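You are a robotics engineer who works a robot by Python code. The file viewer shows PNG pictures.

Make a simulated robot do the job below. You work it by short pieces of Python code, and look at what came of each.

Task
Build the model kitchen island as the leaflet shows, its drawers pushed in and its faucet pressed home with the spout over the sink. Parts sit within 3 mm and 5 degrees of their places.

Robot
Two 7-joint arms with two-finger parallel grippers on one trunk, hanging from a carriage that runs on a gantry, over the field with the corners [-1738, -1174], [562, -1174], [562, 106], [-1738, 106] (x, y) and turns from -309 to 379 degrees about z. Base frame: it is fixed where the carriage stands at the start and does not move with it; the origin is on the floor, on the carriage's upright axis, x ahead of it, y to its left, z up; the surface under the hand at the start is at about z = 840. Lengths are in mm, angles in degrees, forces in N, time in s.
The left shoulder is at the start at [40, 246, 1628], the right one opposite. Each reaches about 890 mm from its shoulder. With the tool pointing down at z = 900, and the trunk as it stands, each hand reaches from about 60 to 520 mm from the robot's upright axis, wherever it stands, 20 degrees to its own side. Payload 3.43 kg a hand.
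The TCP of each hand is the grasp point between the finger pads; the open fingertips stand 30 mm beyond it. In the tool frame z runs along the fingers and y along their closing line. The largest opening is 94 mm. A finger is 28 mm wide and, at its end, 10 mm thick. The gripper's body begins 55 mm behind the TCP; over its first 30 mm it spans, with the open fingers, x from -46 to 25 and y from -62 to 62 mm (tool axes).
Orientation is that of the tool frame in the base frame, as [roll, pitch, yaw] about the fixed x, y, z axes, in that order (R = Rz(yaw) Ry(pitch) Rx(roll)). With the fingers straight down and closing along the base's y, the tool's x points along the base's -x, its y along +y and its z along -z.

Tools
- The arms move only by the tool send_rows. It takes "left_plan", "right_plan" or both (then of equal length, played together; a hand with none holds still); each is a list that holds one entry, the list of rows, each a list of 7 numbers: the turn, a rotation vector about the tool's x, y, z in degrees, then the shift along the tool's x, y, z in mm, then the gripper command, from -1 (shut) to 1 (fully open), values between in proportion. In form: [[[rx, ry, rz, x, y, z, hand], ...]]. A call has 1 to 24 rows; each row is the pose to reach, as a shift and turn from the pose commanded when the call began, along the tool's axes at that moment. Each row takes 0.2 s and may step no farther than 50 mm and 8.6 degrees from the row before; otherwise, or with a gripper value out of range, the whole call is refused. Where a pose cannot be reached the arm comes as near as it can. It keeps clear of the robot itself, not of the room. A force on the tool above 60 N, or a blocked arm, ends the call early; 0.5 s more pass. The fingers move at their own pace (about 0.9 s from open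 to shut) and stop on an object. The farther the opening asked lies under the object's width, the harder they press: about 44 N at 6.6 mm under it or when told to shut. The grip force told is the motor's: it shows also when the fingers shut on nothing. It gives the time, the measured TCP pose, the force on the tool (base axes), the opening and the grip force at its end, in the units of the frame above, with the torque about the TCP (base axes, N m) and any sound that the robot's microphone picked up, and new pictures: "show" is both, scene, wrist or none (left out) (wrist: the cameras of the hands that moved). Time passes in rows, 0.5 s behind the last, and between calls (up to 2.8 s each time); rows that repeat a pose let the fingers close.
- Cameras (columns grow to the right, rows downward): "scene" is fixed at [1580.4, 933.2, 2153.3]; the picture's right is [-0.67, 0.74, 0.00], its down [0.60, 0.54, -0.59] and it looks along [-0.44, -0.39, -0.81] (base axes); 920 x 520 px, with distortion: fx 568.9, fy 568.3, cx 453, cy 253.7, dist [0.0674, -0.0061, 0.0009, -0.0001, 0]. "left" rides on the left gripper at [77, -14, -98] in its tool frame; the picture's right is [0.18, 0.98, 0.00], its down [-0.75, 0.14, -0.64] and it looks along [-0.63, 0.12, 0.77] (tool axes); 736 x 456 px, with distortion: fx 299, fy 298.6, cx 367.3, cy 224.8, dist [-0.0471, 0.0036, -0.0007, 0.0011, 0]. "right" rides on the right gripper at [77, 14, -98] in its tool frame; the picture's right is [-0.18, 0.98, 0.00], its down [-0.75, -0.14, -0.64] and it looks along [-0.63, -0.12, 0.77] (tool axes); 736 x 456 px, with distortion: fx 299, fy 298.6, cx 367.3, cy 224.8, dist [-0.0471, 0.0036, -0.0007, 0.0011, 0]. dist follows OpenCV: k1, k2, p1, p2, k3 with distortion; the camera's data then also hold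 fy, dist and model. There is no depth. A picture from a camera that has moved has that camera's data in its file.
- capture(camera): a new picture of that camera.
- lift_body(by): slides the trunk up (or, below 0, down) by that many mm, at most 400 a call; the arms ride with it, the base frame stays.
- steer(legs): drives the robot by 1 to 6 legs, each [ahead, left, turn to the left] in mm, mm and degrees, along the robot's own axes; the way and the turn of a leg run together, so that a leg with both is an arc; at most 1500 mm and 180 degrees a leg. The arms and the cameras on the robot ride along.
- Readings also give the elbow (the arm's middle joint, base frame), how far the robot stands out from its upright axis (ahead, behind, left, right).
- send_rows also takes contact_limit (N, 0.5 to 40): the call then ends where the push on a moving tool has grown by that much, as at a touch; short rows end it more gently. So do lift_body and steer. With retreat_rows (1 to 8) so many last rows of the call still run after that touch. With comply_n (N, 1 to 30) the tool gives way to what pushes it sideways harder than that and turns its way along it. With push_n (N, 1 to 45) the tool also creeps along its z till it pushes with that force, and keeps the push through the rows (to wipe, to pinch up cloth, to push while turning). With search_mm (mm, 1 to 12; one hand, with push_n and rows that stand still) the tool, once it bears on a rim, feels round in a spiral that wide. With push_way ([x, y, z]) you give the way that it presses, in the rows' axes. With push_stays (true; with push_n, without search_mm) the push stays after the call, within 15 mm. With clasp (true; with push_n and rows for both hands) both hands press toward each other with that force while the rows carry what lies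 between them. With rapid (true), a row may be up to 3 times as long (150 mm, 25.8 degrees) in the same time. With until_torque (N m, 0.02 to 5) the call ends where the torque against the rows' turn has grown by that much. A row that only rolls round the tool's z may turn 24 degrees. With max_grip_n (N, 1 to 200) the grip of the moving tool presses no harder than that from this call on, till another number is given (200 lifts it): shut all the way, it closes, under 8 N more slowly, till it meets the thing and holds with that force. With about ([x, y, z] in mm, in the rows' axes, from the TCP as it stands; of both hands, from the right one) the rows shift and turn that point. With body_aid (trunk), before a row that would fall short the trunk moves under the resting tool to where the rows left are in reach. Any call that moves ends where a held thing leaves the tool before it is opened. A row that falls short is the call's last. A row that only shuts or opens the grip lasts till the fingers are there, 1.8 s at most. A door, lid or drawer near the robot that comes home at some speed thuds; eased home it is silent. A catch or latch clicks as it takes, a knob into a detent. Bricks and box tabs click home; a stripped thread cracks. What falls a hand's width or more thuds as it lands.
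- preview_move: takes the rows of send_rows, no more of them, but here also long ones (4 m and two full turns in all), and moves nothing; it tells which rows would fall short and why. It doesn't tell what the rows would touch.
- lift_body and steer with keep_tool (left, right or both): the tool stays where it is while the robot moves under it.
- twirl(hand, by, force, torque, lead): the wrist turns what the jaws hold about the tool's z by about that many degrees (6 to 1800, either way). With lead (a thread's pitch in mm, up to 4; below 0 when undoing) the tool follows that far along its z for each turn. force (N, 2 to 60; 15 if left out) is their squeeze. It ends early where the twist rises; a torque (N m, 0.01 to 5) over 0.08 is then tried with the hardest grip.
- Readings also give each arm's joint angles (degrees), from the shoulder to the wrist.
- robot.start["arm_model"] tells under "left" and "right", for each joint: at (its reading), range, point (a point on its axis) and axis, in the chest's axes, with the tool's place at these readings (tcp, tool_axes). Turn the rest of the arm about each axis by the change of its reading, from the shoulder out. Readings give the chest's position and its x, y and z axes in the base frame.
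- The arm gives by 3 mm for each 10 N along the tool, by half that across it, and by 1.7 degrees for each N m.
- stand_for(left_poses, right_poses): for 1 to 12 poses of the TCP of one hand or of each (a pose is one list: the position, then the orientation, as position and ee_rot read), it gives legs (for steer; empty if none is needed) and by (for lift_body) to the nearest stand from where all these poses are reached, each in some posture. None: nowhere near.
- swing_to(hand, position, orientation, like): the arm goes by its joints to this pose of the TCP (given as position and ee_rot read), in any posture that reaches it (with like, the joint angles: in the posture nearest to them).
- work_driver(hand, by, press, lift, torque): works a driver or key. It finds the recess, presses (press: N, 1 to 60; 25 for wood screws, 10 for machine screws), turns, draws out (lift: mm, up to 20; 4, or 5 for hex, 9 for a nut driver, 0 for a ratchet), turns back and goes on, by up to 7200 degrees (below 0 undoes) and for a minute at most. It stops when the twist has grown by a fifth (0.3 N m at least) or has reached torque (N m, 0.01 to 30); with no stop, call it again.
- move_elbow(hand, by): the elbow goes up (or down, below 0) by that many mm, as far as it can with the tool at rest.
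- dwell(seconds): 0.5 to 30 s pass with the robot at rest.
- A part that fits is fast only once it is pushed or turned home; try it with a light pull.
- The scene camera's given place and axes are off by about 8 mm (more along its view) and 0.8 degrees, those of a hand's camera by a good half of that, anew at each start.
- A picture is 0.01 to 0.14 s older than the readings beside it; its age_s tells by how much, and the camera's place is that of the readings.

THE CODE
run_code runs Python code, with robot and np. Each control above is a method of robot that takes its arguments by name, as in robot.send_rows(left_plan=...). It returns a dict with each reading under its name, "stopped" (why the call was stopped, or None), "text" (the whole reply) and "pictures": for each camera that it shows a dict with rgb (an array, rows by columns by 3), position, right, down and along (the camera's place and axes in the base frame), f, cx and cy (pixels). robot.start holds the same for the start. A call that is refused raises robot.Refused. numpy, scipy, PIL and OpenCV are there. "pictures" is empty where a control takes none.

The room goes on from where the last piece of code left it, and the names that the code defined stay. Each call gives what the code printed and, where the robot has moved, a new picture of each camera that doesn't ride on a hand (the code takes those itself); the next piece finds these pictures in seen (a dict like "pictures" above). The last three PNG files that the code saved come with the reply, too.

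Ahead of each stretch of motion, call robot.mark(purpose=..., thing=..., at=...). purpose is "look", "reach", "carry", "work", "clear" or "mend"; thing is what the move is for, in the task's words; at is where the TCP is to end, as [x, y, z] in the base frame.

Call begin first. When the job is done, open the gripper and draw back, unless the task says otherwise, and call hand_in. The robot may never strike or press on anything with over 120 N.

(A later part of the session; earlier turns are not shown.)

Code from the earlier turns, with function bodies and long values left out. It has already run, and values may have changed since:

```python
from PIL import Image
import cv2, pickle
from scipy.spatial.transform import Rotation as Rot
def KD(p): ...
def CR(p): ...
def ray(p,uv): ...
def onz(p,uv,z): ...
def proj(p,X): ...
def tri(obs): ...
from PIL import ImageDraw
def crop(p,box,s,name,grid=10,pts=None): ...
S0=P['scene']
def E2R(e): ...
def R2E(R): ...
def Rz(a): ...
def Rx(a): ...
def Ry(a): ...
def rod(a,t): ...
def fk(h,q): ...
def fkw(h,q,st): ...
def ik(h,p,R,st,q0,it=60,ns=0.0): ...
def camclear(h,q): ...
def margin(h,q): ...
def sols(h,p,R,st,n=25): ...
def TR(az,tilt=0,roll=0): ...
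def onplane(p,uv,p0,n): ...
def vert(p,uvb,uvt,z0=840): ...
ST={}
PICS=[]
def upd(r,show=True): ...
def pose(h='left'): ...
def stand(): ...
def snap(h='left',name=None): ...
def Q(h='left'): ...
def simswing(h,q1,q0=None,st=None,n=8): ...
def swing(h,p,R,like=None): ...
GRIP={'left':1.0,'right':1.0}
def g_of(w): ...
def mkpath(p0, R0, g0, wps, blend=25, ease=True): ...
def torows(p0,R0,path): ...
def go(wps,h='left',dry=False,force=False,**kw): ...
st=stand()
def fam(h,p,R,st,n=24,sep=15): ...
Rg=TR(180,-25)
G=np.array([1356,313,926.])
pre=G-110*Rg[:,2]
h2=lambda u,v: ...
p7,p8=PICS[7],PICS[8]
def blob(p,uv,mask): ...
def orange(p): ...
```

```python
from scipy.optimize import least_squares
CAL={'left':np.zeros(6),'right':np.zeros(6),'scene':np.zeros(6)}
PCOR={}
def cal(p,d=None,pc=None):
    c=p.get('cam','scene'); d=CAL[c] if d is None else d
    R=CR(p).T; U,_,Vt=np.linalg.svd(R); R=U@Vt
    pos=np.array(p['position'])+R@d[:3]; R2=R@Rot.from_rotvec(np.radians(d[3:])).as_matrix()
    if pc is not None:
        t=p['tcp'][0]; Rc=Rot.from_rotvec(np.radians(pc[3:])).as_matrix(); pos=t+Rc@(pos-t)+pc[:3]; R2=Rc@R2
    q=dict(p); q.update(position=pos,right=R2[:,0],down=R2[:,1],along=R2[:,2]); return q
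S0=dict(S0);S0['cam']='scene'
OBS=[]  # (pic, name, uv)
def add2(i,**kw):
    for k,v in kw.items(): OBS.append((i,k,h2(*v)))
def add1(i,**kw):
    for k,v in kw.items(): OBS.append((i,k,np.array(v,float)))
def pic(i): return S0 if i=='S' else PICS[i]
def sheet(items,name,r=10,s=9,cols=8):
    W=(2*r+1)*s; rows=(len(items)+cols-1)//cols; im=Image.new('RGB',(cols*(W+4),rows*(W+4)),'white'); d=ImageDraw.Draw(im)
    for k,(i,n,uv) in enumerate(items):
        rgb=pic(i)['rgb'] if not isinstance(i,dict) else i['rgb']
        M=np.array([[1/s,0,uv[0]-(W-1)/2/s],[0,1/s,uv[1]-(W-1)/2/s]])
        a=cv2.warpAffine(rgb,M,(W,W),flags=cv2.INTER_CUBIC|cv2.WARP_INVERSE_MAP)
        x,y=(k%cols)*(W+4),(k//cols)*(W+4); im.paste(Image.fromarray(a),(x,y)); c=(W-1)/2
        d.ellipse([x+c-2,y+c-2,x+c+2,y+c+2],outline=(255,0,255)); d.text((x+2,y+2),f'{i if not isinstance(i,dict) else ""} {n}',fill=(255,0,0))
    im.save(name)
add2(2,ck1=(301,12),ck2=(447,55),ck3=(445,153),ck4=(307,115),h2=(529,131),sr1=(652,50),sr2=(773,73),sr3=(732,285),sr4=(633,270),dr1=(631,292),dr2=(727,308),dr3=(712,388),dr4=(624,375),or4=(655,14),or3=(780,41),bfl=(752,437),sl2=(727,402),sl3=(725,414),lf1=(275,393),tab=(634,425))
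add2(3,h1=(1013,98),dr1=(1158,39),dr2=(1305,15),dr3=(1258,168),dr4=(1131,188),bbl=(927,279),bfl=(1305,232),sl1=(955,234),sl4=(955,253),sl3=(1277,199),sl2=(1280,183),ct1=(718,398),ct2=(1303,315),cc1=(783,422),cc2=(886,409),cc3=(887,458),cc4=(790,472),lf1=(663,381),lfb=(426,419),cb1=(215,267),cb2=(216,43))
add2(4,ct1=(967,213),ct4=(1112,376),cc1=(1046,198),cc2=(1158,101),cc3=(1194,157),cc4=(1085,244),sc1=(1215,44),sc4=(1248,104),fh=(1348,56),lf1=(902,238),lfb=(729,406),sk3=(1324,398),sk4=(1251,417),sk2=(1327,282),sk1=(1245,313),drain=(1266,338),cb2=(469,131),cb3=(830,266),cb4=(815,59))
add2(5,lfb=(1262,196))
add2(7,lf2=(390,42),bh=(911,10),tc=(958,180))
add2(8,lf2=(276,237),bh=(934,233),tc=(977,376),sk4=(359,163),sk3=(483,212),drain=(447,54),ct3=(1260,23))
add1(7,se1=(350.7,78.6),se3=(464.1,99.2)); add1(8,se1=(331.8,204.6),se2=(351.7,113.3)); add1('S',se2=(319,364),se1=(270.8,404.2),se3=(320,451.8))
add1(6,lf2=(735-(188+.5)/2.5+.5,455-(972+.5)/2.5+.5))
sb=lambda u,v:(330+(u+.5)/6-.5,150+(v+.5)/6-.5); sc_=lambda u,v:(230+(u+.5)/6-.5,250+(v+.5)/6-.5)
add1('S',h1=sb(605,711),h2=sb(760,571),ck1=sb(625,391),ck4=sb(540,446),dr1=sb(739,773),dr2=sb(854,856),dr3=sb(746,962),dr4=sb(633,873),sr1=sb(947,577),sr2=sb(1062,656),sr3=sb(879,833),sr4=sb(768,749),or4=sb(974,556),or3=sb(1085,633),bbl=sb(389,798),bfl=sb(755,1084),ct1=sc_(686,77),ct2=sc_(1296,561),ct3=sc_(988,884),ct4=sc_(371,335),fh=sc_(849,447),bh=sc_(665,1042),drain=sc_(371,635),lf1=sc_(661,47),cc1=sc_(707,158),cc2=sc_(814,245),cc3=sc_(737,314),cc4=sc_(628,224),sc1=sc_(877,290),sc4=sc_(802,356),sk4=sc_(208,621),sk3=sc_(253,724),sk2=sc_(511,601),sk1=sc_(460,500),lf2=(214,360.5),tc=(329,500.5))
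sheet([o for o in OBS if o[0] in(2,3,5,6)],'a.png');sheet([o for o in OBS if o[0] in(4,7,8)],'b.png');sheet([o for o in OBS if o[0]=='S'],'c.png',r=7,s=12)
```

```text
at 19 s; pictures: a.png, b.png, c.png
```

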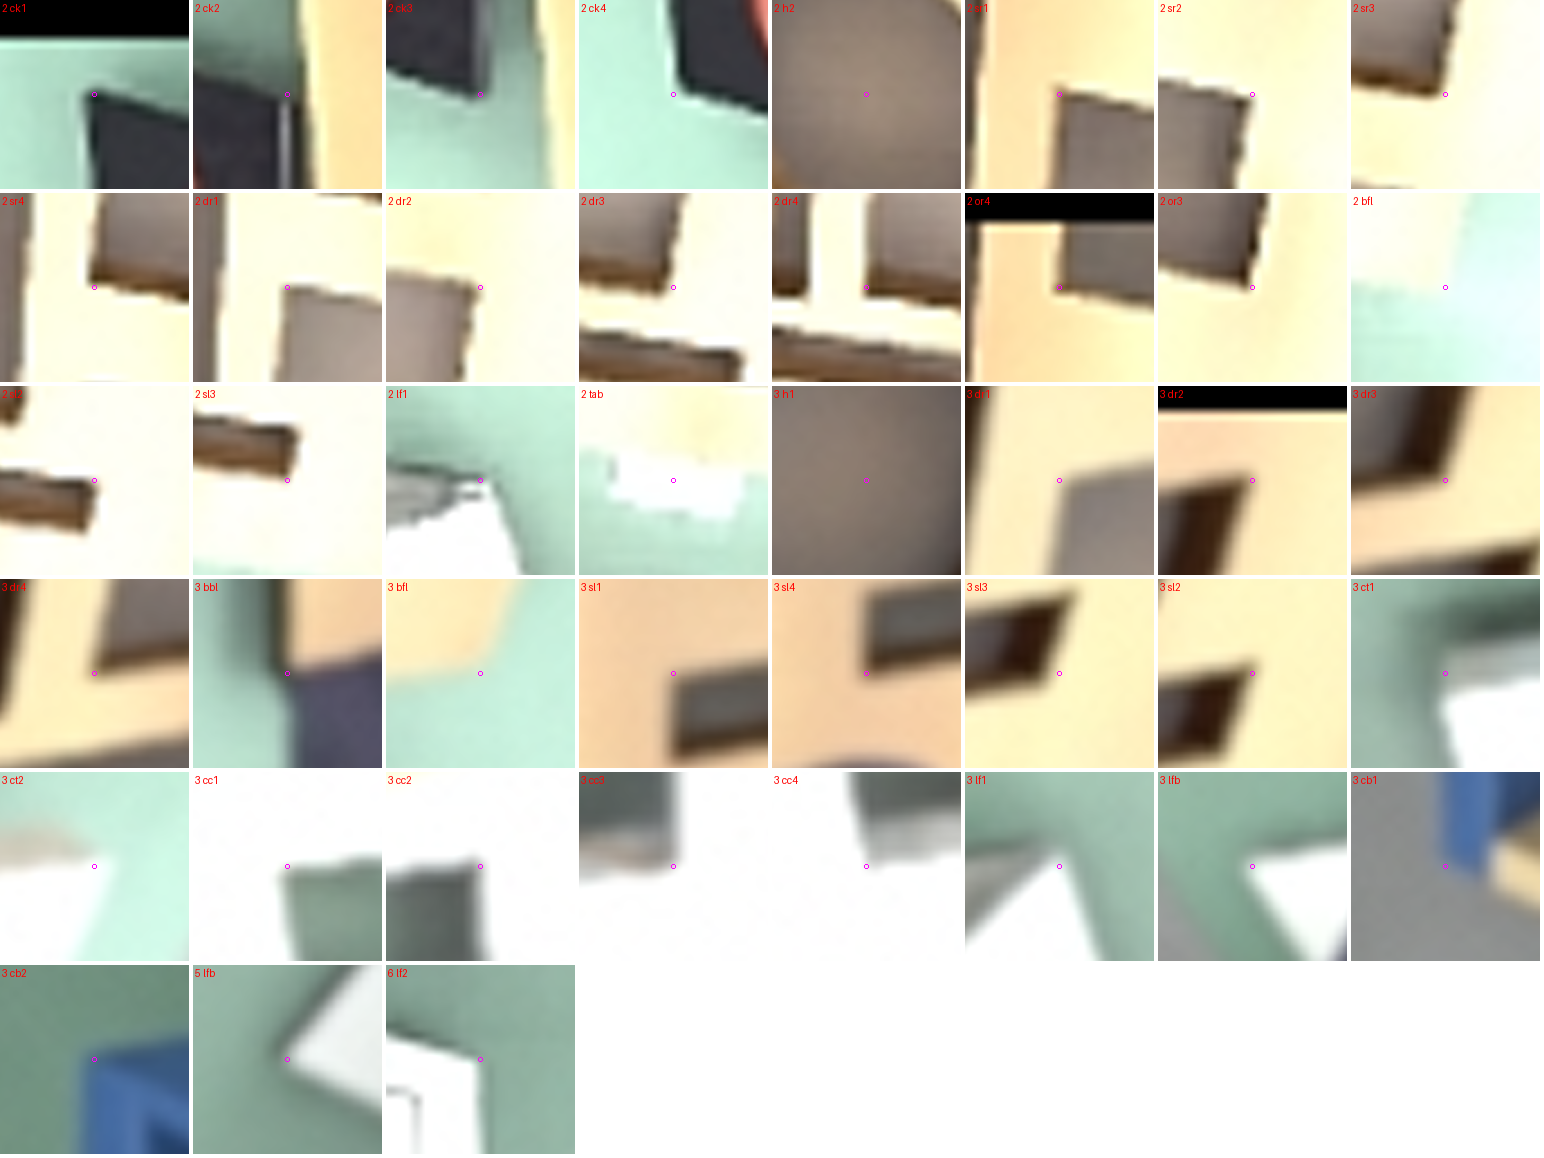

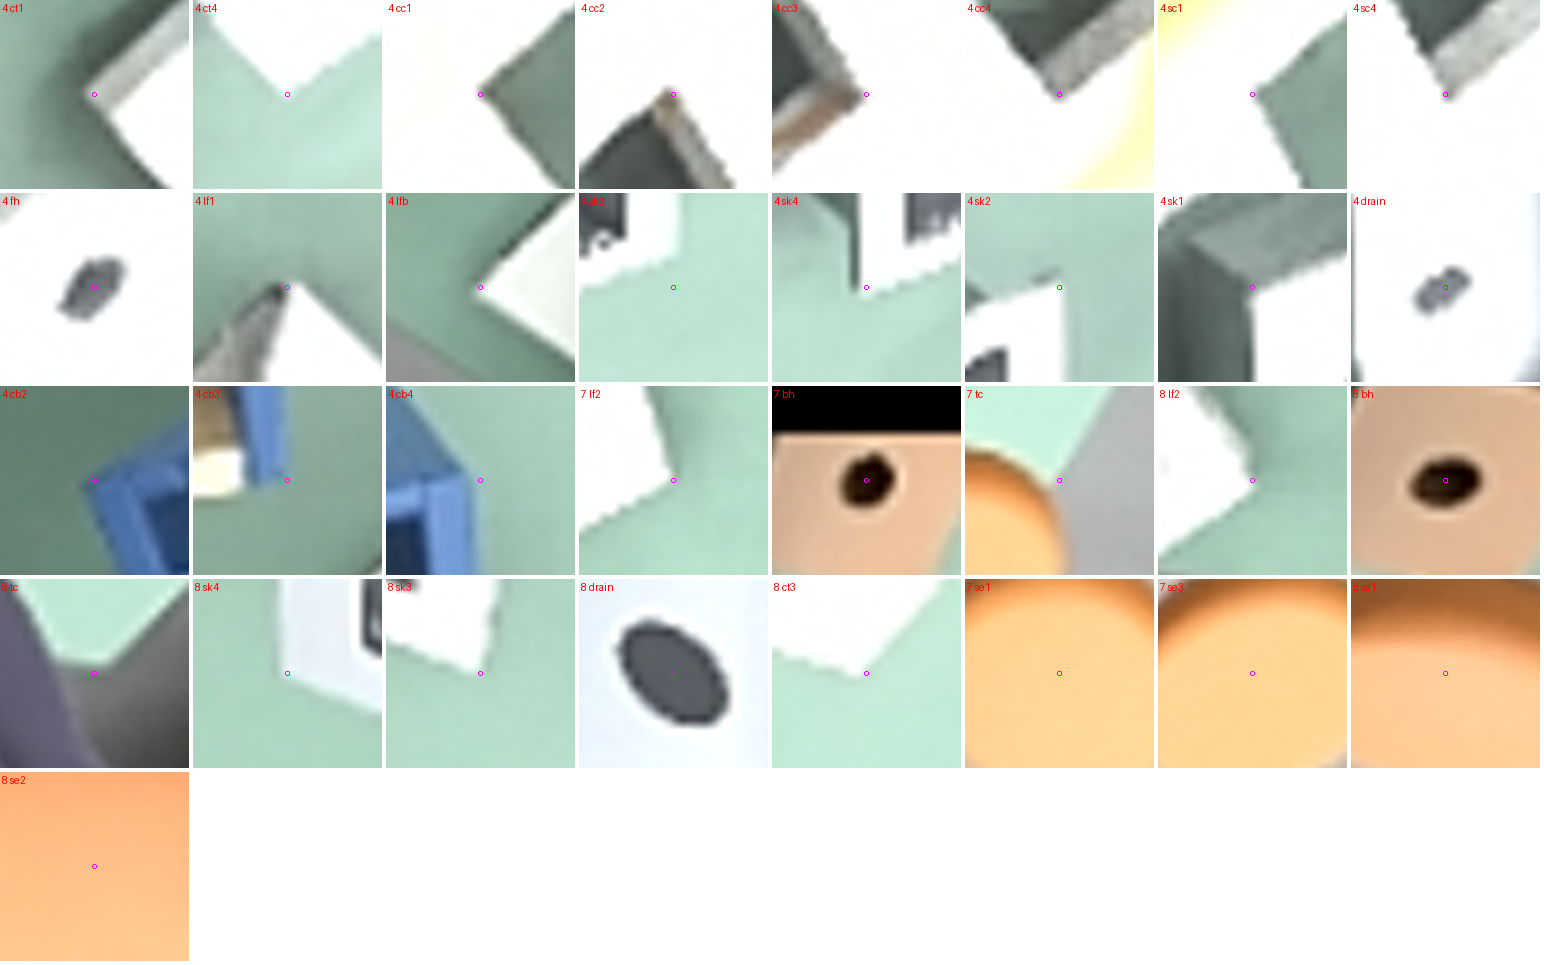

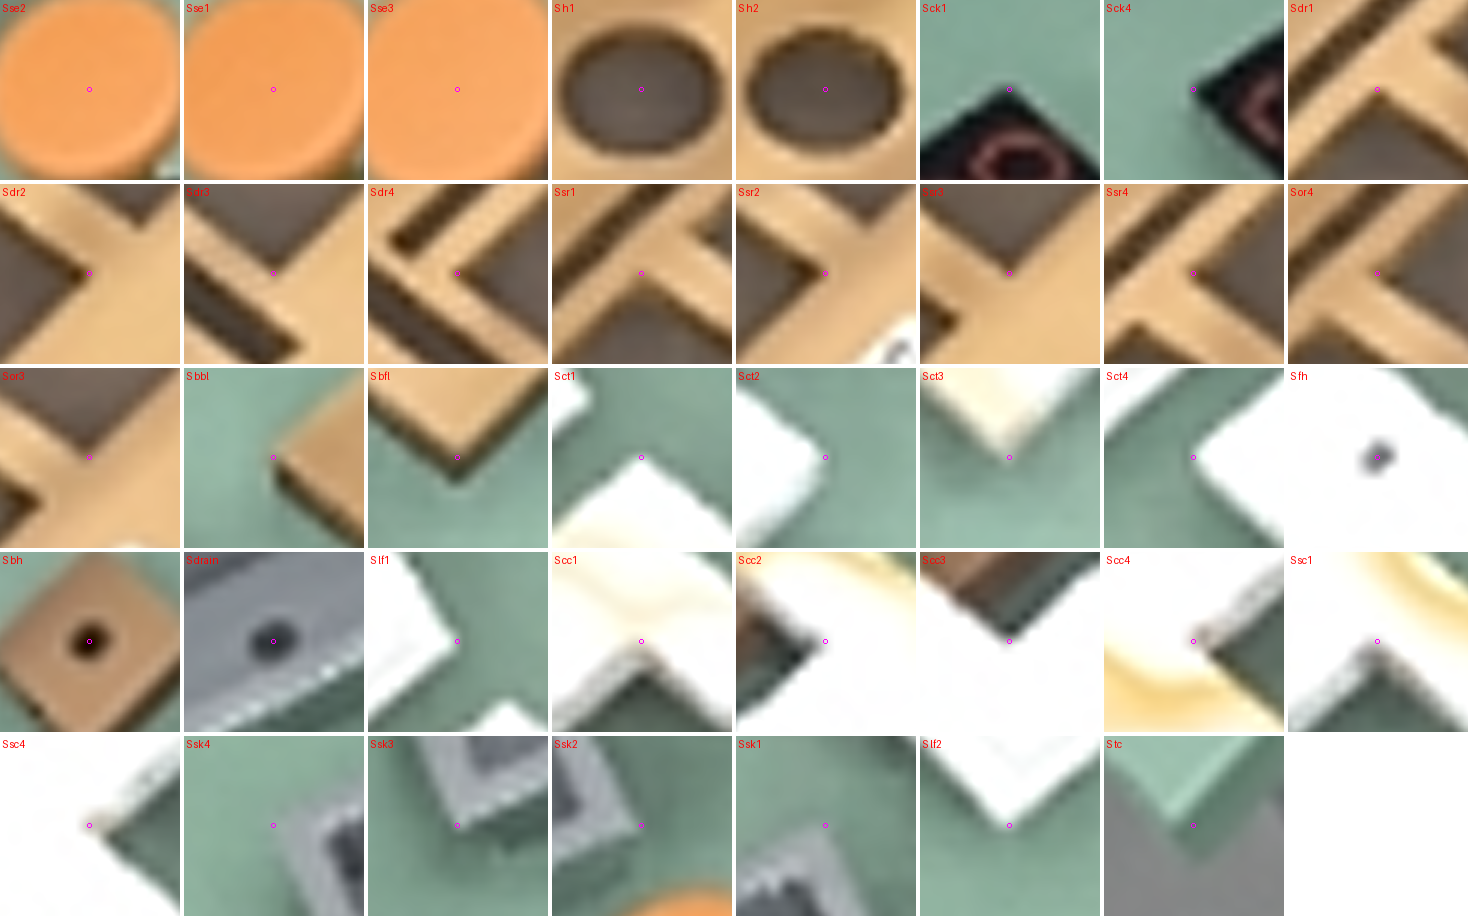

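```python
drop={(3,'ct1'),(4,'ct1'),(3,'ct2'),(4,'sk3'),(4,'cb4'),(2,'tab'),(7,'tc'),(8,'tc'),('S','tc'),(3,'bfl'),(3,'bbl'),('S','ct3'),(8,'ct3')}
OBS=[o for o in OBS if (o[0],o[1]) not in drop]
SCR={2:[h2(381,580),h2(572,604),h2(991,650),h2(1139,663)],3:[h2(392,644),h2(523,632),h2(893,593),h2(1061,572)]}
TIP={2:[h2(543,266),h2(950,336)],8:[h2(583,272),h2(917,330)],3:[h2(547,347),h2(928,280)]}
PLANE={'board':['h1','h2','h3']+[a+str(k) for a in('sr','dr','or','sl','sm','bs') for k in(1,2,3,4)]+['bbl','bfl'],'ct':['cc1','cc2','cc3','cc4','sc1','sc2','sc3','sc4','fh','ct1','ct2','ct3','ct4'],'ck':['ck1','ck2','ck3','ck4']}
def tool2w(p,X): t,R=p['tcp']; return np.array(X)@R.T+t
def BA(verbose=True):
    from collections import Counter
    cnt=Counter(o[1] for o in OBS); obs=[o for o in OBS if cnt[o[1]]>1]; names=sorted({o[1] for o in obs}); pics=sorted({o[0] for o in obs if o[0]!='S'})
    X0=np.array([tri([(cal(pic(i)),uv) for i,m,uv in obs if m==n])[0] for n in names])
    for k,n in enumerate(names):
        if not 800<X0[k,2]<1100: X0[k]=[onz(cal(pic(i)),uv,850) for i,m,uv in obs if m==n][0]
    x0=np.r_[CAL['left'],CAL['right'],CAL['scene'],[15,42,23,-62,11,30],np.zeros(6*len(pics)),X0.ravel()]
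    byp={i:([names.index(m) for j,m,uv in obs if j==i],np.array([uv for j,m,uv in obs if j==i])) for i in pics+['S']}
    def res(x,full=False):
        d={'left':x[:6],'right':x[6:12],'scene':x[12:18]}; g=x[18:24]; pc=x[24:24+6*len(pics)].reshape(-1,6); X=x[24+6*len(pics):].reshape(-1,3); out=[];det={}
        for i,(idx,uv) in byp.items():
            p=pic(i); c=cal(p,d[p['cam']],None if i=='S' else pc[pics.index(i)]); e=proj(c,X[idx])-uv; det[i]=e; out.append(e.ravel()/0.55)
        for i,uv in SCR.items():
            p=pic(i); e=proj(cal(p,d[p['cam']]),tool2w(p,[[g[0],y,g[3]] for y in(-g[1],-g[2],g[2],g[1])]))-uv; out.append(e.ravel()/.6); det['scr',i]=e
        for i,uv in TIP.items():
            p=pic(i); e=proj(cal(p,d[p['cam']]),tool2w(p,[[g[4],s*p['w']/2,g[5]] for s in(-1,1)]))-uv; out.append(e.ravel()/1.); det['tip',i]=e
        out+= [x[:12]/np.tile([3,3,3,.35,.35,.35],2),x[12:18]/[8,8,14,.8,.8,.8],[(g[4]-11)/3,(g[5]-29.5)/1.,(g[0]-15)/15],(pc/[.5,.5,.5,.06,.06,.06]).ravel()]
        for k,v in PLANE.items():
            z=X[[names.index(n) for n in v if n in names],2]; out.append((z-z.mean())/.1)
        return det if full else np.concatenate(out)
    s=least_squares(res,x0,loss='soft_l1',f_scale=1.5,x_scale='jac'); x=s.x
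    CAL.update(left=x[:6],right=x[6:12],scene=x[12:18]); X=x[24+6*len(pics):].reshape(-1,3); PT.update(dict(zip(names,X)))
    sd=np.sqrt(np.diag(np.linalg.pinv(s.jac.T@s.jac)))
    for k,i in enumerate(pics): PCOR[i]=x[24+6*k:30+6*k]
    if verbose:
        for k,c in enumerate(CAL): print(c,CAL[c].round(2).tolist(),'sd',sd[6*k:6*k+6].round(2).tolist())
        print('grip',x[18:24]); det=res(x,True)
        for i,e in det.items(): print(i,'rms',np.sqrt((e**2).mean()).round(2),'max',np.abs(e).max().round(1),PCOR[i].round(2).tolist() if i in PCOR else '')
PT={}
BA()
for n,v in PT.items(): print(n,v,end='; ')
```

```text
left [-1.15, 0.72, 4.25, -0.07, -0.18, -0.03] sd [0.41, 1.14, 0.99, 0.12, 0.11, 0.07]
right [0.99, -1.73, -4.63, -0.22, -0.63, 0.17] sd [0.48, 1.18, 1.01, 0.16, 0.15, 0.09]
scene [4.65, -1.49, -11.32, 0.31, -0.27, 0.48] sd [5.25, 6.31, 3.28, 0.23, 0.19, 0.13]
grip [ 22.4  40.6  22.3 -60.6  13.9  29.2]
2 rms 0.34 max 0.9 [0.02, -0.27, 0.08, -0.03, -0.01, 0.02]
3 rms 0.41 max 1.2 [0.26, 0.17, -0.04, 0.02, -0.0, -0.02]
4 rms 0.26 max 0.9 [-0.18, 0.09, 0.21, 0.0, -0.01, 0.01]
5 rms 0.06 max 0.1 [-0.03, 0.04, -0.03, 0.0, 0.0, 0.0]
6 rms 0.24 max 0.3 [0.12, -0.14, 0.16, -0.01, -0.02, -0.01]
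7 rms 0.25 max 0.4 [0.0, 0.35, 0.07, 0.04, 0.0, -0.0]
8 rms 0.15 max 0.3 [-0.17, -0.24, -0.55, 0.01, 0.02, -0.01]
S rms 0.25 max 1.0 
('scr', 2) rms 0.24 max 0.5 
('scr', 3) rms 0.21 max 0.4 
('tip', 2) rms 1.22 max 1.7 
('tip', 8) rms 2.03 max 2.8 
('tip', 3) rms 0.72 max 1.1 
bfl [1044.3  457.   851.6]; bh [1405.   416.4  849.3]; cb2 [843.2 -32.8 966.8]; cc1 [1120.   125.1  864.8]; cc2 [1121.3  198.9  864.8]; cc3 [1167.9  199.   864.8]; cc4 [1167.4  125.1  864.8]; ck1 [790.5 145.4 849.5]; ck4 [845.7 136.6 849.5]; ct4 [1280.4   84.7  864.8]; dr1 [927.6 343.6 851.6]; dr2 [928.  414.3 851.6]; dr3 [1001.2  414.2  851.6]; dr4 [1000.7  344.   851.6]; drain [1369.1  186.4  839. ]; fh [1181.7  285.7  864.8]; h1 [942.3 273.4 851.6]; h2 [832.6 273.8 851.6]; lf1 [1082.7   45.3  840.4]; lf2 [1504.3   51.5  840.2]; lfb [1083.7 -144.8  839.3]; or3 [759.5 414.7 851.6]; or4 [759.4 344.1 851.6]; sc1 [1118.1  235.1  864.8]; sc4 [1163.4  235.2  864.8]; se1 [1488.3  296.3  926.2]; se2 [1354.4  302.1  925.6]; se3 [1485.   460.2  925.2]; sk1 [1307.4  178.1  862.2]; sk2 [1326.   229.1  863.3]; sk3 [1429.6  196.3  864.9]; sk4 [1413.1  143.   863.1]; sl2 [1011.9  429.5  851.6]; sl3 [1021.9  430.9  851.6]; sr1 [776.9 344.1 851.6]; sr2 [775.9 414.3 851.6]; sr3 [910.  414.7 851.6]; sr4 [910.9 344.5 851.6];
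at 19 s; pictures: none, as the robot has not moved
```

```python
def go(wps,h='left',dry=False,force=False,tail=None,**kw):
    if isinstance(wps,dict): wps=[wps]
    p0,R0=pose(h); path=mkpath(p0,R0,GRIP[h],wps)
    if tail is not None:
        for g in tail: path.append((path[-1][0],path[-1][1],g))
    rows=torows(p0,R0,path)
    pr=rows if len(rows)<=24 else [rows[i] for i in np.round(np.linspace(0,len(rows)-1,24)).astype(int)]
    t=robot.preview_move(**{h+'_plan':[pr]})['text']
    if dry or ('every row' not in t and not force):
        print('rows',len(rows),'PREVIEW:',t)
        if dry: return path
        raise RuntimeError('preview failed')
    nch=int(np.ceil(len(path)/24))
    for ch in np.array_split(np.arange(len(path)),nch):
        sub=[path[i] for i in ch]
        r=upd(robot.send_rows(**{h+'_plan':[torows(p0,R0,sub)]},**kw)); p0,R0,GRIP[h]=sub[-1]
        if r['stopped']: break
    p,R=pose(h); print('   err',p-p0,np.degrees(Rot.from_matrix(R@R0.T).as_rotvec()),'T',ST[h+'_ft_torque'])
    return r
def rel(rows,h='left',**kw):
    r=upd(robot.send_rows(**{h+'_plan':[[[float(x) for x in w] for w in rows]]},**kw)); GRIP[h]=rows[-1][6]; print('   T',ST[h+'_ft_torque']); return r
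G=PT['se2'].copy(); Rg=TR(180,-25)
robot.mark(purpose='reach',thing='stool 1',at=list(G))
go([dict(p=G-55*Rg[:,2],R=Rg,g=g_of(62)),dict(p=G,v=22)],tail=[GRIP['left']*0+g_of(62),-1],max_grip_n=18)
snap('left','l.png');
```

```text
t 23.9 stopped: None | L [1355.8, 300.3, 925.4] [-179.9, 24.9, 179.8] F [-0.3, -0.4, -0.4] w 0.0 17.4 q [25.1, 16.1, 86.0, 71.9, 27.5, -64.5, -58.0] elb [965.6, 128.7, 1142.6]
    left_mean force : [-0.06, 0.09, -0.07]
    right_mean force : [-0.16, -0.07, -0.04]
    left joints allow a turn about the tool's z of : [300.0, -330.0]
   err [ 1.4 -1.8 -0.2] [-0.1  0.1 -0.2] T [-0.02, 0.0, -0.01]
pic 9 left
at 24 s; pictures: scene, l.png
```

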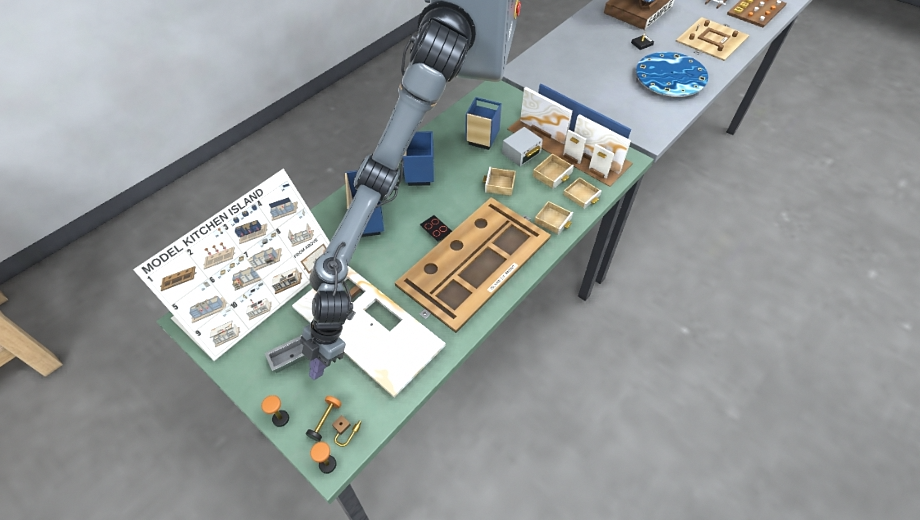

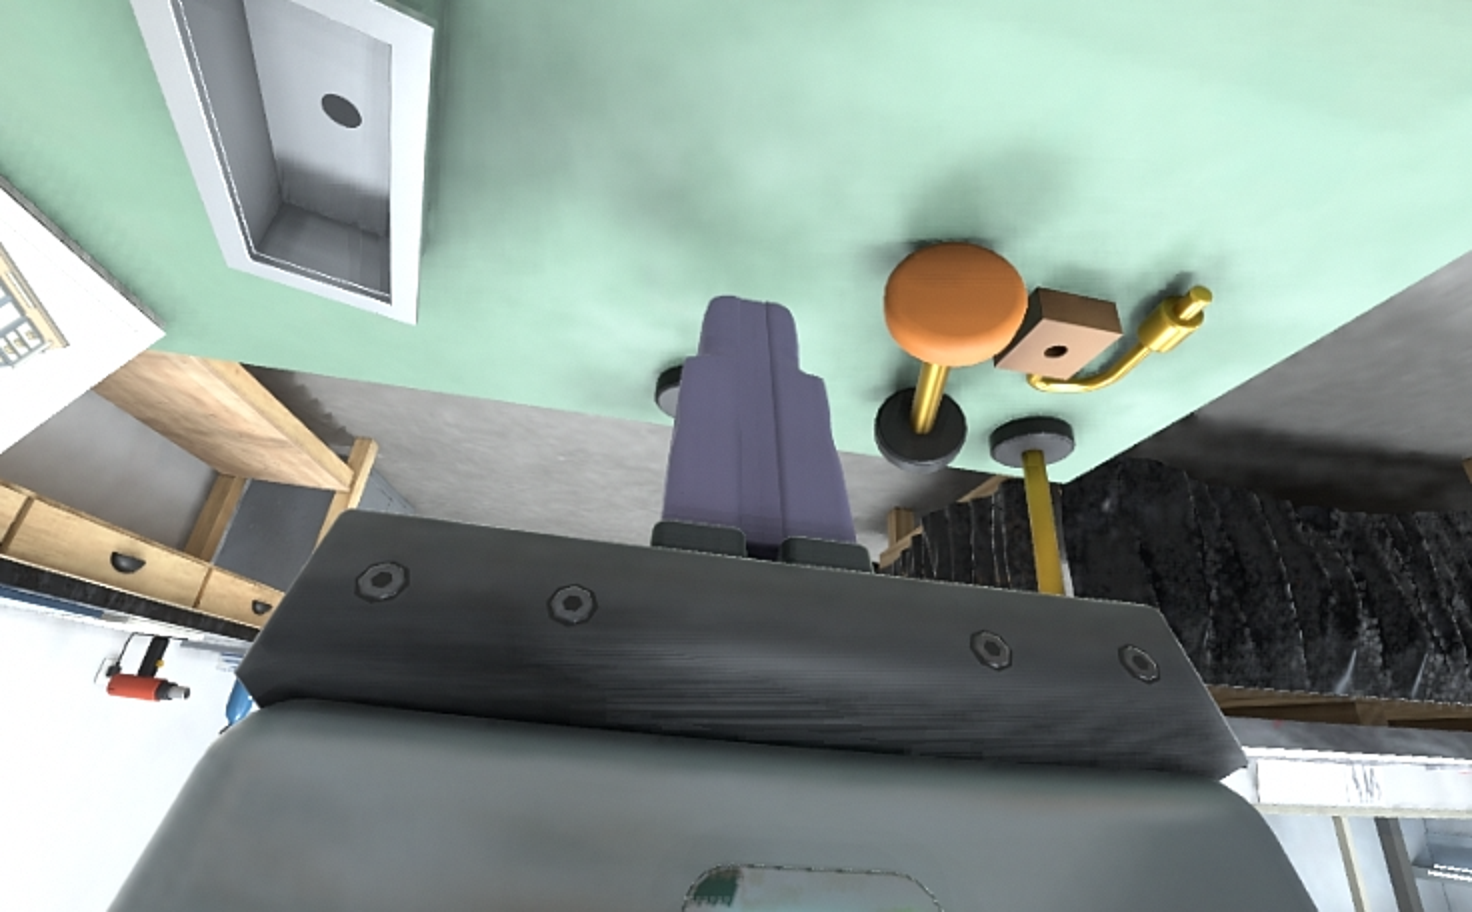

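```python
p9=PICS[9]; S1=snap('scene'); p10=snap('left')
print(np.abs(p10['rgb'].astype(int)-p9['rgb']).mean())
print('foot s2',onz(cal(p8),(362.5,40),848),onz(cal(p8),(362.5,36),844))
for n in ['bh','drain','lf2','sk3','sk4']: print(n,(proj(cal(p9),PT[n])+.5)*2-.5)
crop(S1,(290,380,380,480),12,'a.png',10)
crop(p10,(420,100,620,260),8,'b.png',10)
```

```text
pic 10 scene
pic 11 left
6.084613566297992
foot s2 [1352.   302.6  848. ] [1351.3  302.1  844. ]
bh [1054.2  348.9]
drain [345.5 109.6]
lf2 [169.9 330.9]
sk3 [418.8 324.4]
sk4 [234.8 262.9]
at 24 s; pictures: a.png, b.png
```

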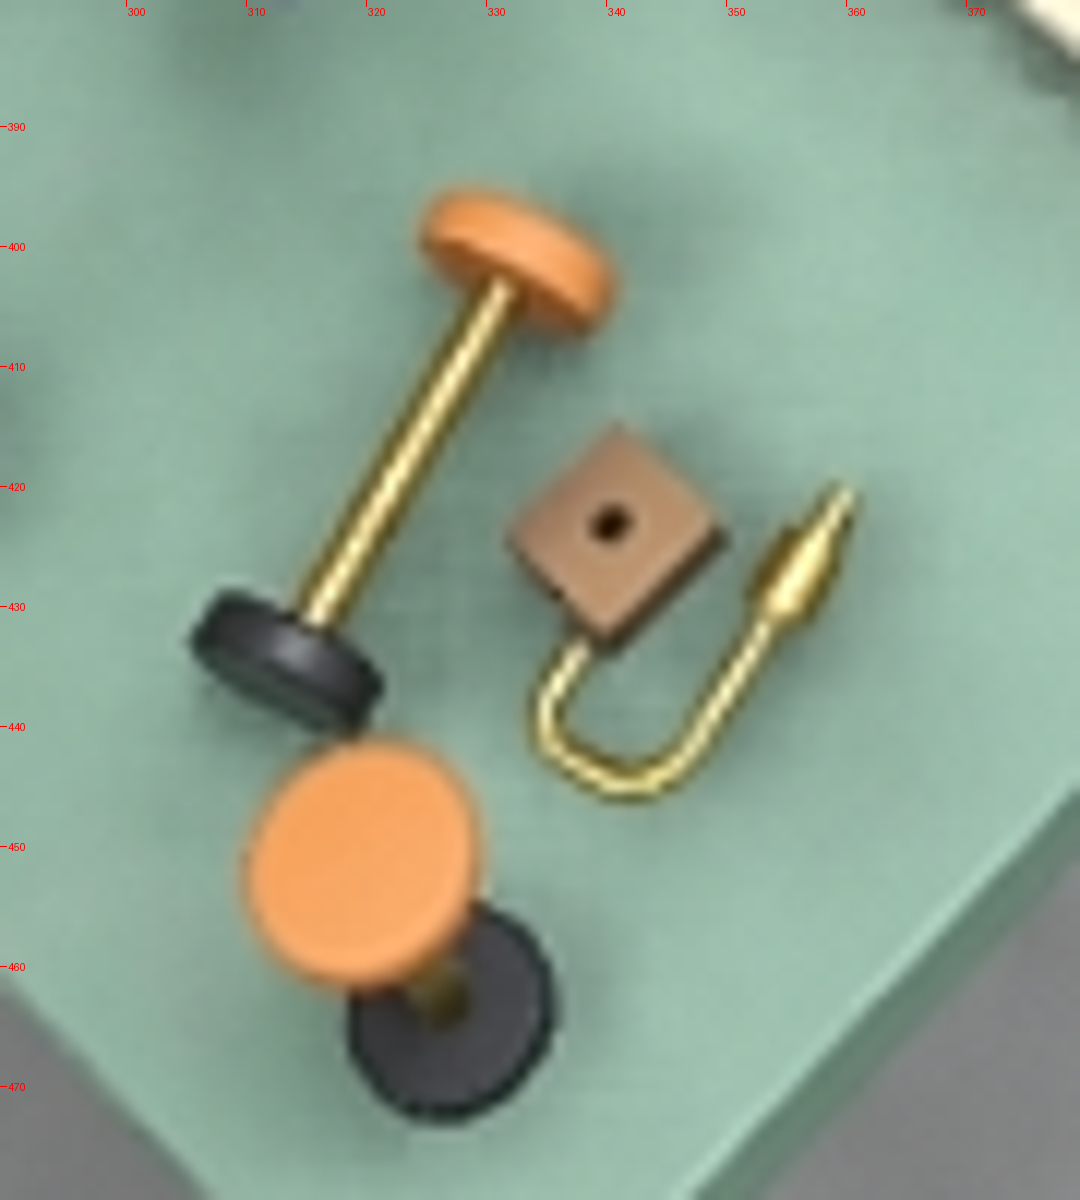

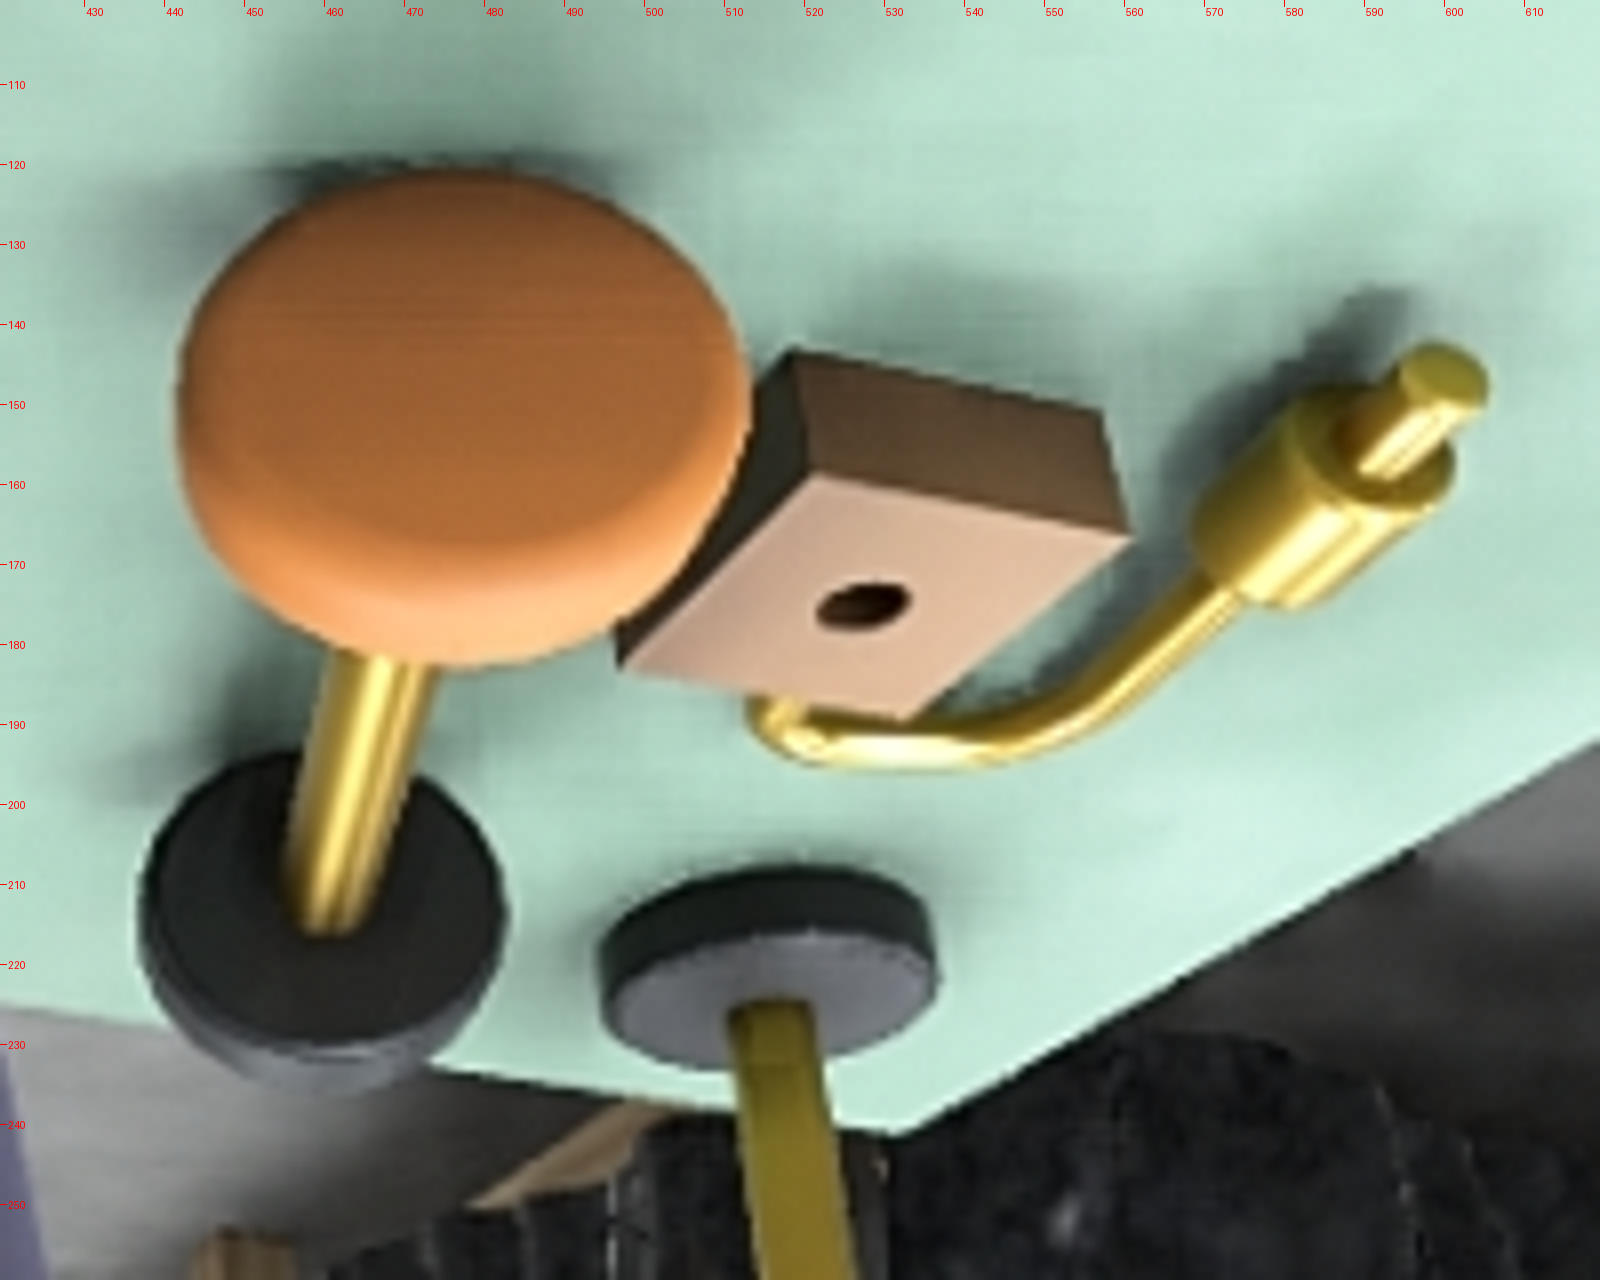

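```python
from scipy.ndimage import map_coordinates, gaussian_filter
p11=PICS[11]; S1=PICS[10]
a,ra=tri([(cal(S1),(332.7,401.5)),(cal(p11),(477.5,151.5))]); b,rb=tri([(cal(S1),(313.4,434.7)),(cal(p11),(460,214.5))])
print(a,ra,b,rb,np.linalg.norm(a-b),np.degrees(np.arctan2(*(b-a)[[1,0]])))
print('seat dia',72/299*((a-cal(p11)['position'])@cal(p11)['along']),'foot dia',46.5/299*((b-cal(p11)['position'])@cal(p11)['along']))
for n,u1,u2 in [('bl1',(521,158.5),(341,414.8)),('bl2',(560.7,166.6),(349.8,424)),('bl4',(497,183),(331.8,424.3)),('bl3',(532.5,189.5),(340,432.3)),('bh',(527.6,175.3),(340.3,423))]:
    print(n,tri([(cal(p11),u1),(cal(S1),u2)]))
print('block bottom',onz(cal(p11),(519,143),840),onz(cal(p11),(557,150.5),840))
print('faucet tip',tri([(cal(p11),(600,147.5)),(cal(S1),(360,420))]))
```

```text
[1383.4  366.3  857.4] [array([0.2, 0. ]), array([-0.7,  0.3])] [1464.3  392.4  856. ] [array([0.1, 0. ]), array([-0.3,  0.1])] 85.08038392837642 17.8961454899755
seat dia 43.71599462655994 foot dia 40.06021273941356
bl1 (array([1390.9,  402.1,  849.2]), [array([-0.3,  0.1]), array([ 0.1, -0. ])])
bl2 (array([1392.1,  433.6,  848.2]), [array([ 0.2, -0.1]), array([-0.1,  0. ])])
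bl4 (array([1420.4,  402.7,  849.4]), [array([ 0.5, -0.2]), array([-0.1, -0. ])])
bl3 (array([1420.2,  431.7,  849.9]), [array([ 0.1, -0.1]), array([-0.,  0.])])
bh (array([1405. ,  416.3,  850.4]), [array([-0.6,  0.2]), array([ 0.2, -0. ])])
block bottom [1386.7  399.6  840. ] [1386.5  427.9  840. ]
faucet tip (array([1369.9,  444. ,  847. ]), [array([ 0.4, -0.2]), array([-0.1,  0. ])])
at 24 s; pictures: none, as the robot has not moved
```

```python
LAST={}
_upd=upd
def upd(r,show=True):
    LAST['r']=r; return _upd(r,show)
u=(a-b)/np.linalg.norm(a-b); C=b+32*u; Rg=TR(197.9,-40); G=C-20*Rg[:,2]; pre=G-55*Rg[:,2]
robot.mark(purpose='mend',thing='fallen stool: pick it up by the stem',at=list(G))
go([dict(p=pre+[0,0,80],R=Rg,g=g_of(30))],max_grip_n=200)
snap('left','a.png')
upd(robot.lift_body(by=-80)); print(stand(),pre)
snap('left','l.png');
```

```text
t 26.0 stopped: None | L [1387.5, 366.3, 994.2] [180.0, 40.0, -161.8] F [0.0, -0.7, -0.5] w 30.5 0.1 q [31.2, 17.6, 92.6, 78.7, 25.5, -51.6, -52.1] elb [985.7, 115.0, 1156.8]
    left joints allow a turn about the tool's z of : [290.0, -360.0]
   err [-0.5 -1.5  0.2] [-0.   0.   0.3] T [-0.02, 0.0, 0.02]
pic 12 left
t 27.5 stopped: None | L [1387.7, 366.3, 915.8] [180.0, 40.0, -161.9] F [0.0, -0.2, 0.3] w 30.5 0.0 q [31.3, 17.5, 92.7, 78.8, 25.6, -51.6, -52.3] elb [985.9, 111.8, 1081.5]
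(558.9, 100.3, np.float64(-60.24303683355697), 1348.4) [1388.   367.8  914. ]
pic 13 left
at 28 s; pictures: scene, a.png, l.png
```

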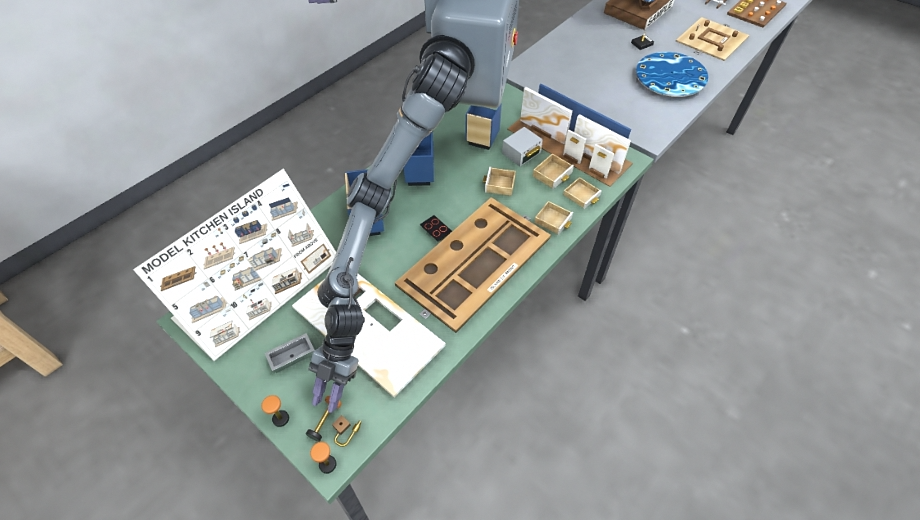

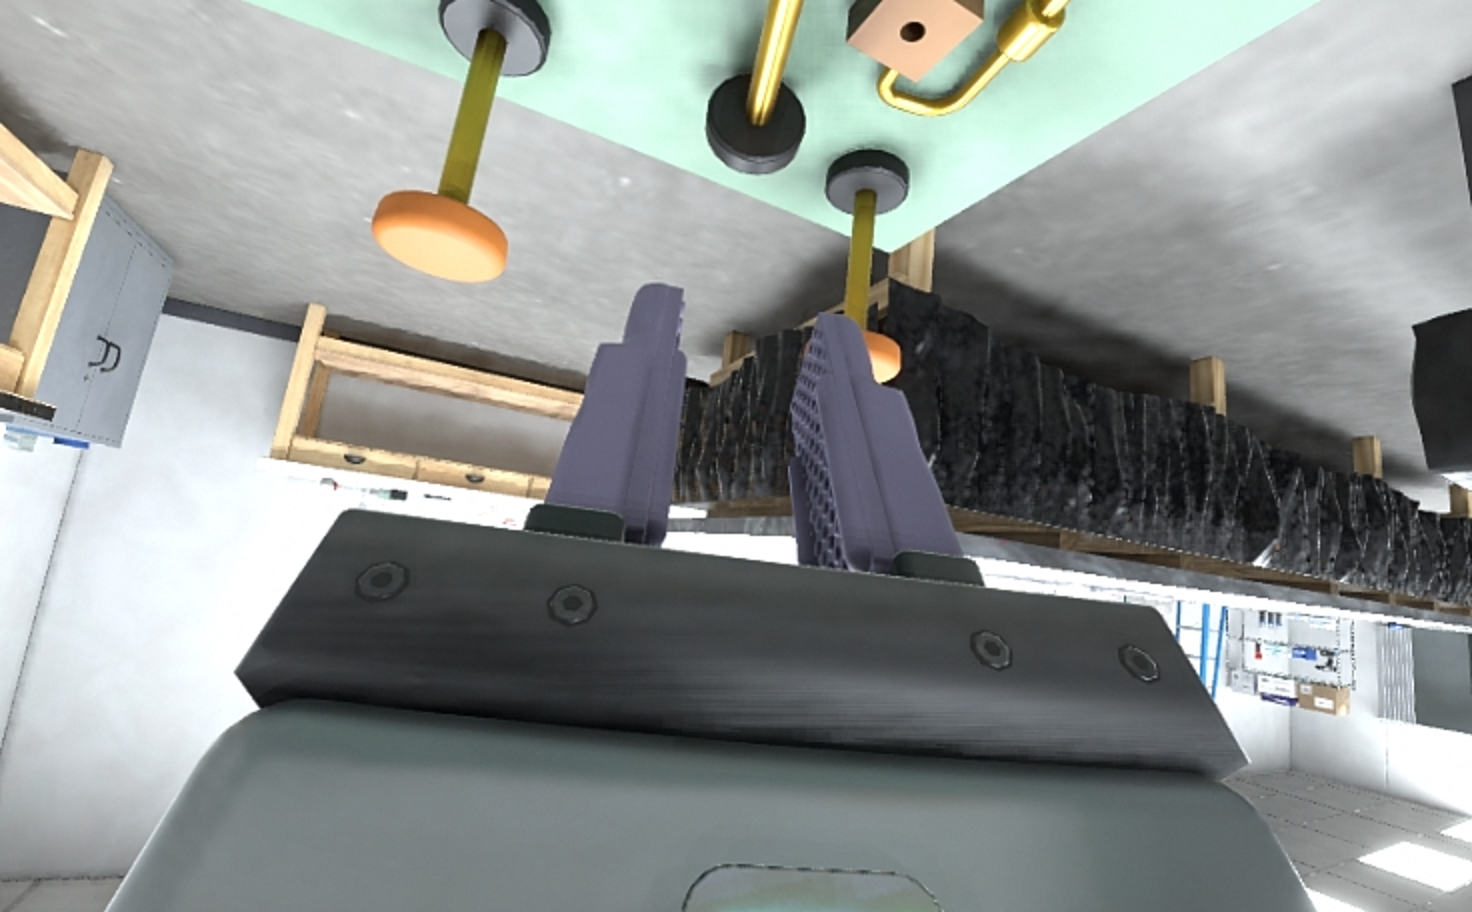

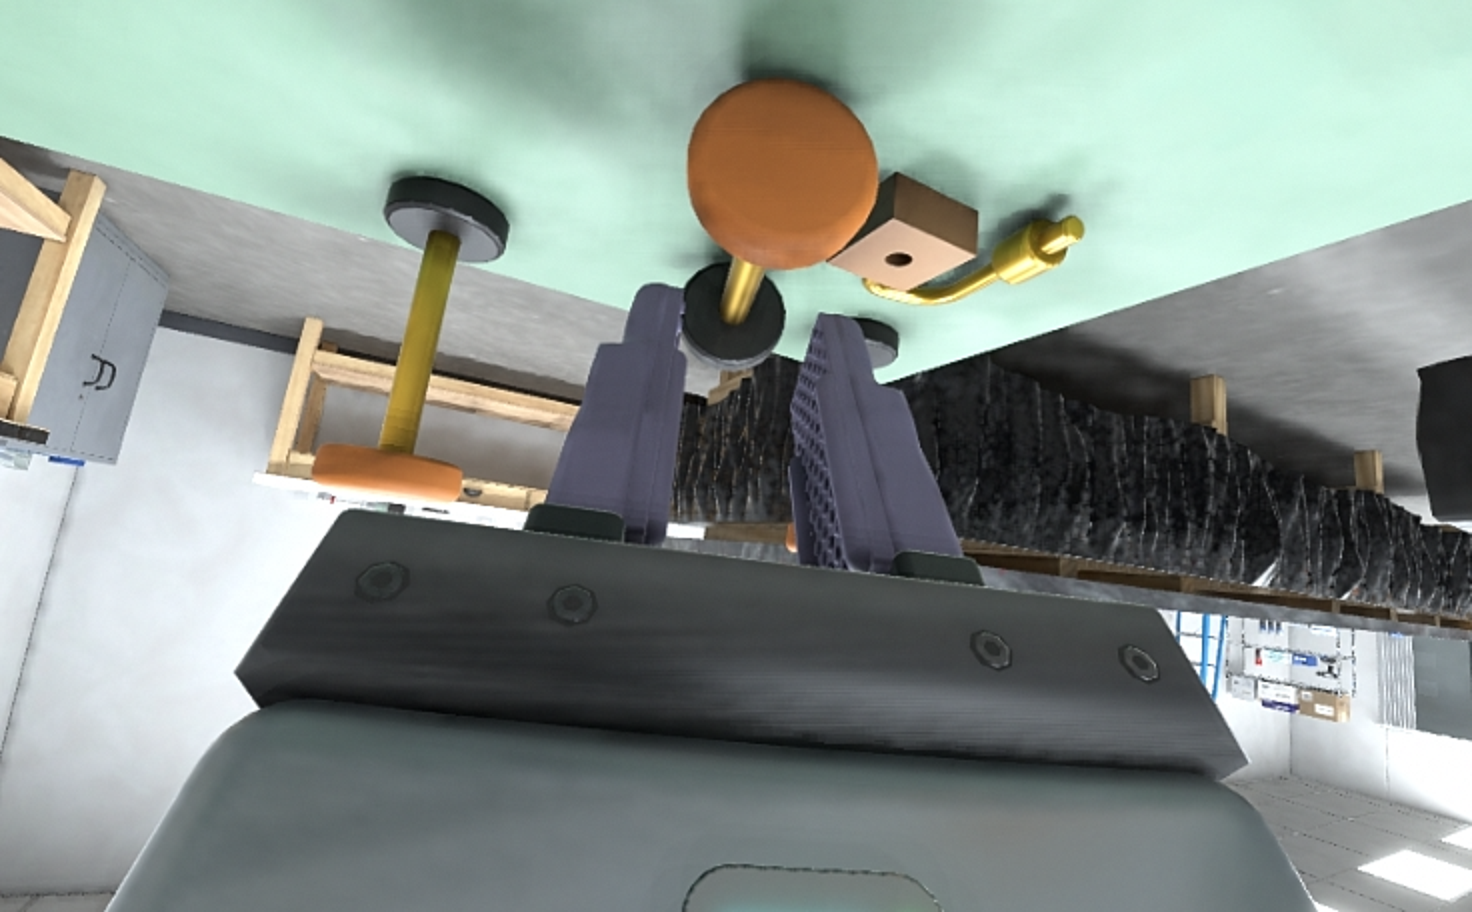

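```python
p12,p13=PICS[12],PICS[13]
add2(9,bh=(1056,351),drain=(341,110),lf2=(166,334),sk3=(417,324),sk4=(228,266))
add2(12,bh=(912,31),tc=(889,252),se1=(440,236)); add2(13,bh=(899,259),se1=(388,473)); add1(11,tc=(532,241.5))
add1(11,lseat=(477.5,151.5),lfoot=(460,214.5),bl1=(521,158.5),bl2=(560.7,166.6),bl4=(497,183),bl3=(532.5,189.5))
add2(13,lseat=(782,173.5),lfoot=(734,314.5),bl1=(892,216),bl2=(978,255),bl4=(826,261),bl3=(911,291)); add2(12,lfoot=(755.5,124),bl4=(847,38),bl3=(916,81),bl2=(984,21))
add2(8,bl1=(918.5,204),bl2=(976,216),bl4=(894,249),bl3=(948,258.5))
sheet([o for o in OBS if o[0] in(8,9,11,12,13) and o[1][:2] not in('se','ls','lf')],'a.png')
BA()
for n in ['lseat','lfoot','bl1','bl2','bl3','bl4','se1','se3','tc','drain','h1','h2']: print(n,PT[n])
```

```text
left [-1.04, 0.6, 2.43, -0.14, -0.14, -0.05] sd [0.4, 1.16, 0.83, 0.1, 0.1, 0.07]
right [0.64, -1.9, -6.51, -0.31, -0.51, 0.15] sd [0.45, 1.19, 0.86, 0.14, 0.14, 0.09]
scene [3.42, -2.6, -7.6, 0.34, -0.19, 0.5] sd [5.11, 6.27, 2.64, 0.23, 0.19, 0.13]
grip [ 23.4  40.8  22.4 -61.8  14.9  28.2]
2 rms 0.36 max 1.2 [0.09, -0.41, 0.12, -0.04, -0.02, 0.01]
3 rms 0.4 max 1.2 [0.36, 0.25, -0.03, 0.02, -0.01, -0.02]
4 rms 0.28 max 0.9 [-0.35, 0.2, 0.25, 0.01, -0.01, 0.03]
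5 rms 0.09 max 0.1 [-0.05, 0.05, -0.05, 0.0, 0.01, 0.0]
6 rms 0.21 max 0.3 [0.01, -0.25, 0.08, -0.02, -0.01, -0.02]
7 rms 0.21 max 0.4 [-0.04, 0.29, 0.01, 0.04, 0.01, -0.01]
8 rms 0.35 max 0.7 [-0.13, -0.29, 0.2, 0.01, -0.0, -0.02]
9 rms 0.19 max 0.3 [0.65, 0.27, 0.16, 0.03, -0.01, 0.0]
11 rms 0.33 max 0.6 [0.08, 0.09, 0.37, 0.02, -0.0, 0.0]
12 rms 0.3 max 0.6 [-1.35, 0.42, -0.61, -0.01, 0.02, 0.04]
13 rms 0.82 max 3.1 [0.22, -0.97, -0.92, -0.02, 0.0, -0.03]
S rms 0.26 max 1.0 
('scr', 2) rms 0.24 max 0.5 
('scr', 3) rms 0.2 max 0.4 
('tip', 2) rms 1.26 max 1.7 
('tip', 8) rms 2.06 max 2.8 
('tip', 3) rms 0.91 max 1.4 
lseat [1375.3  362.7  864.1]
lfoot [1463.4  393.3  856.5]
bl1 [1387.   400.4  852.9]
bl2 [1388.2  431.2  852.1]
bl3 [1417.2  431.1  852.3]
bl4 [1415.9  400.4  853.3]
se1 [1485.1  296.1  929. ]
se3 [1482.1  459.5  927.8]
tc [1529.   512.4  839.3]
drain [1366.4  187.3  842.6]
h1 [941.2 273.5 854.3]
h2 [831.6 274.1 854.3]
at 28 s; pictures: a.png
```

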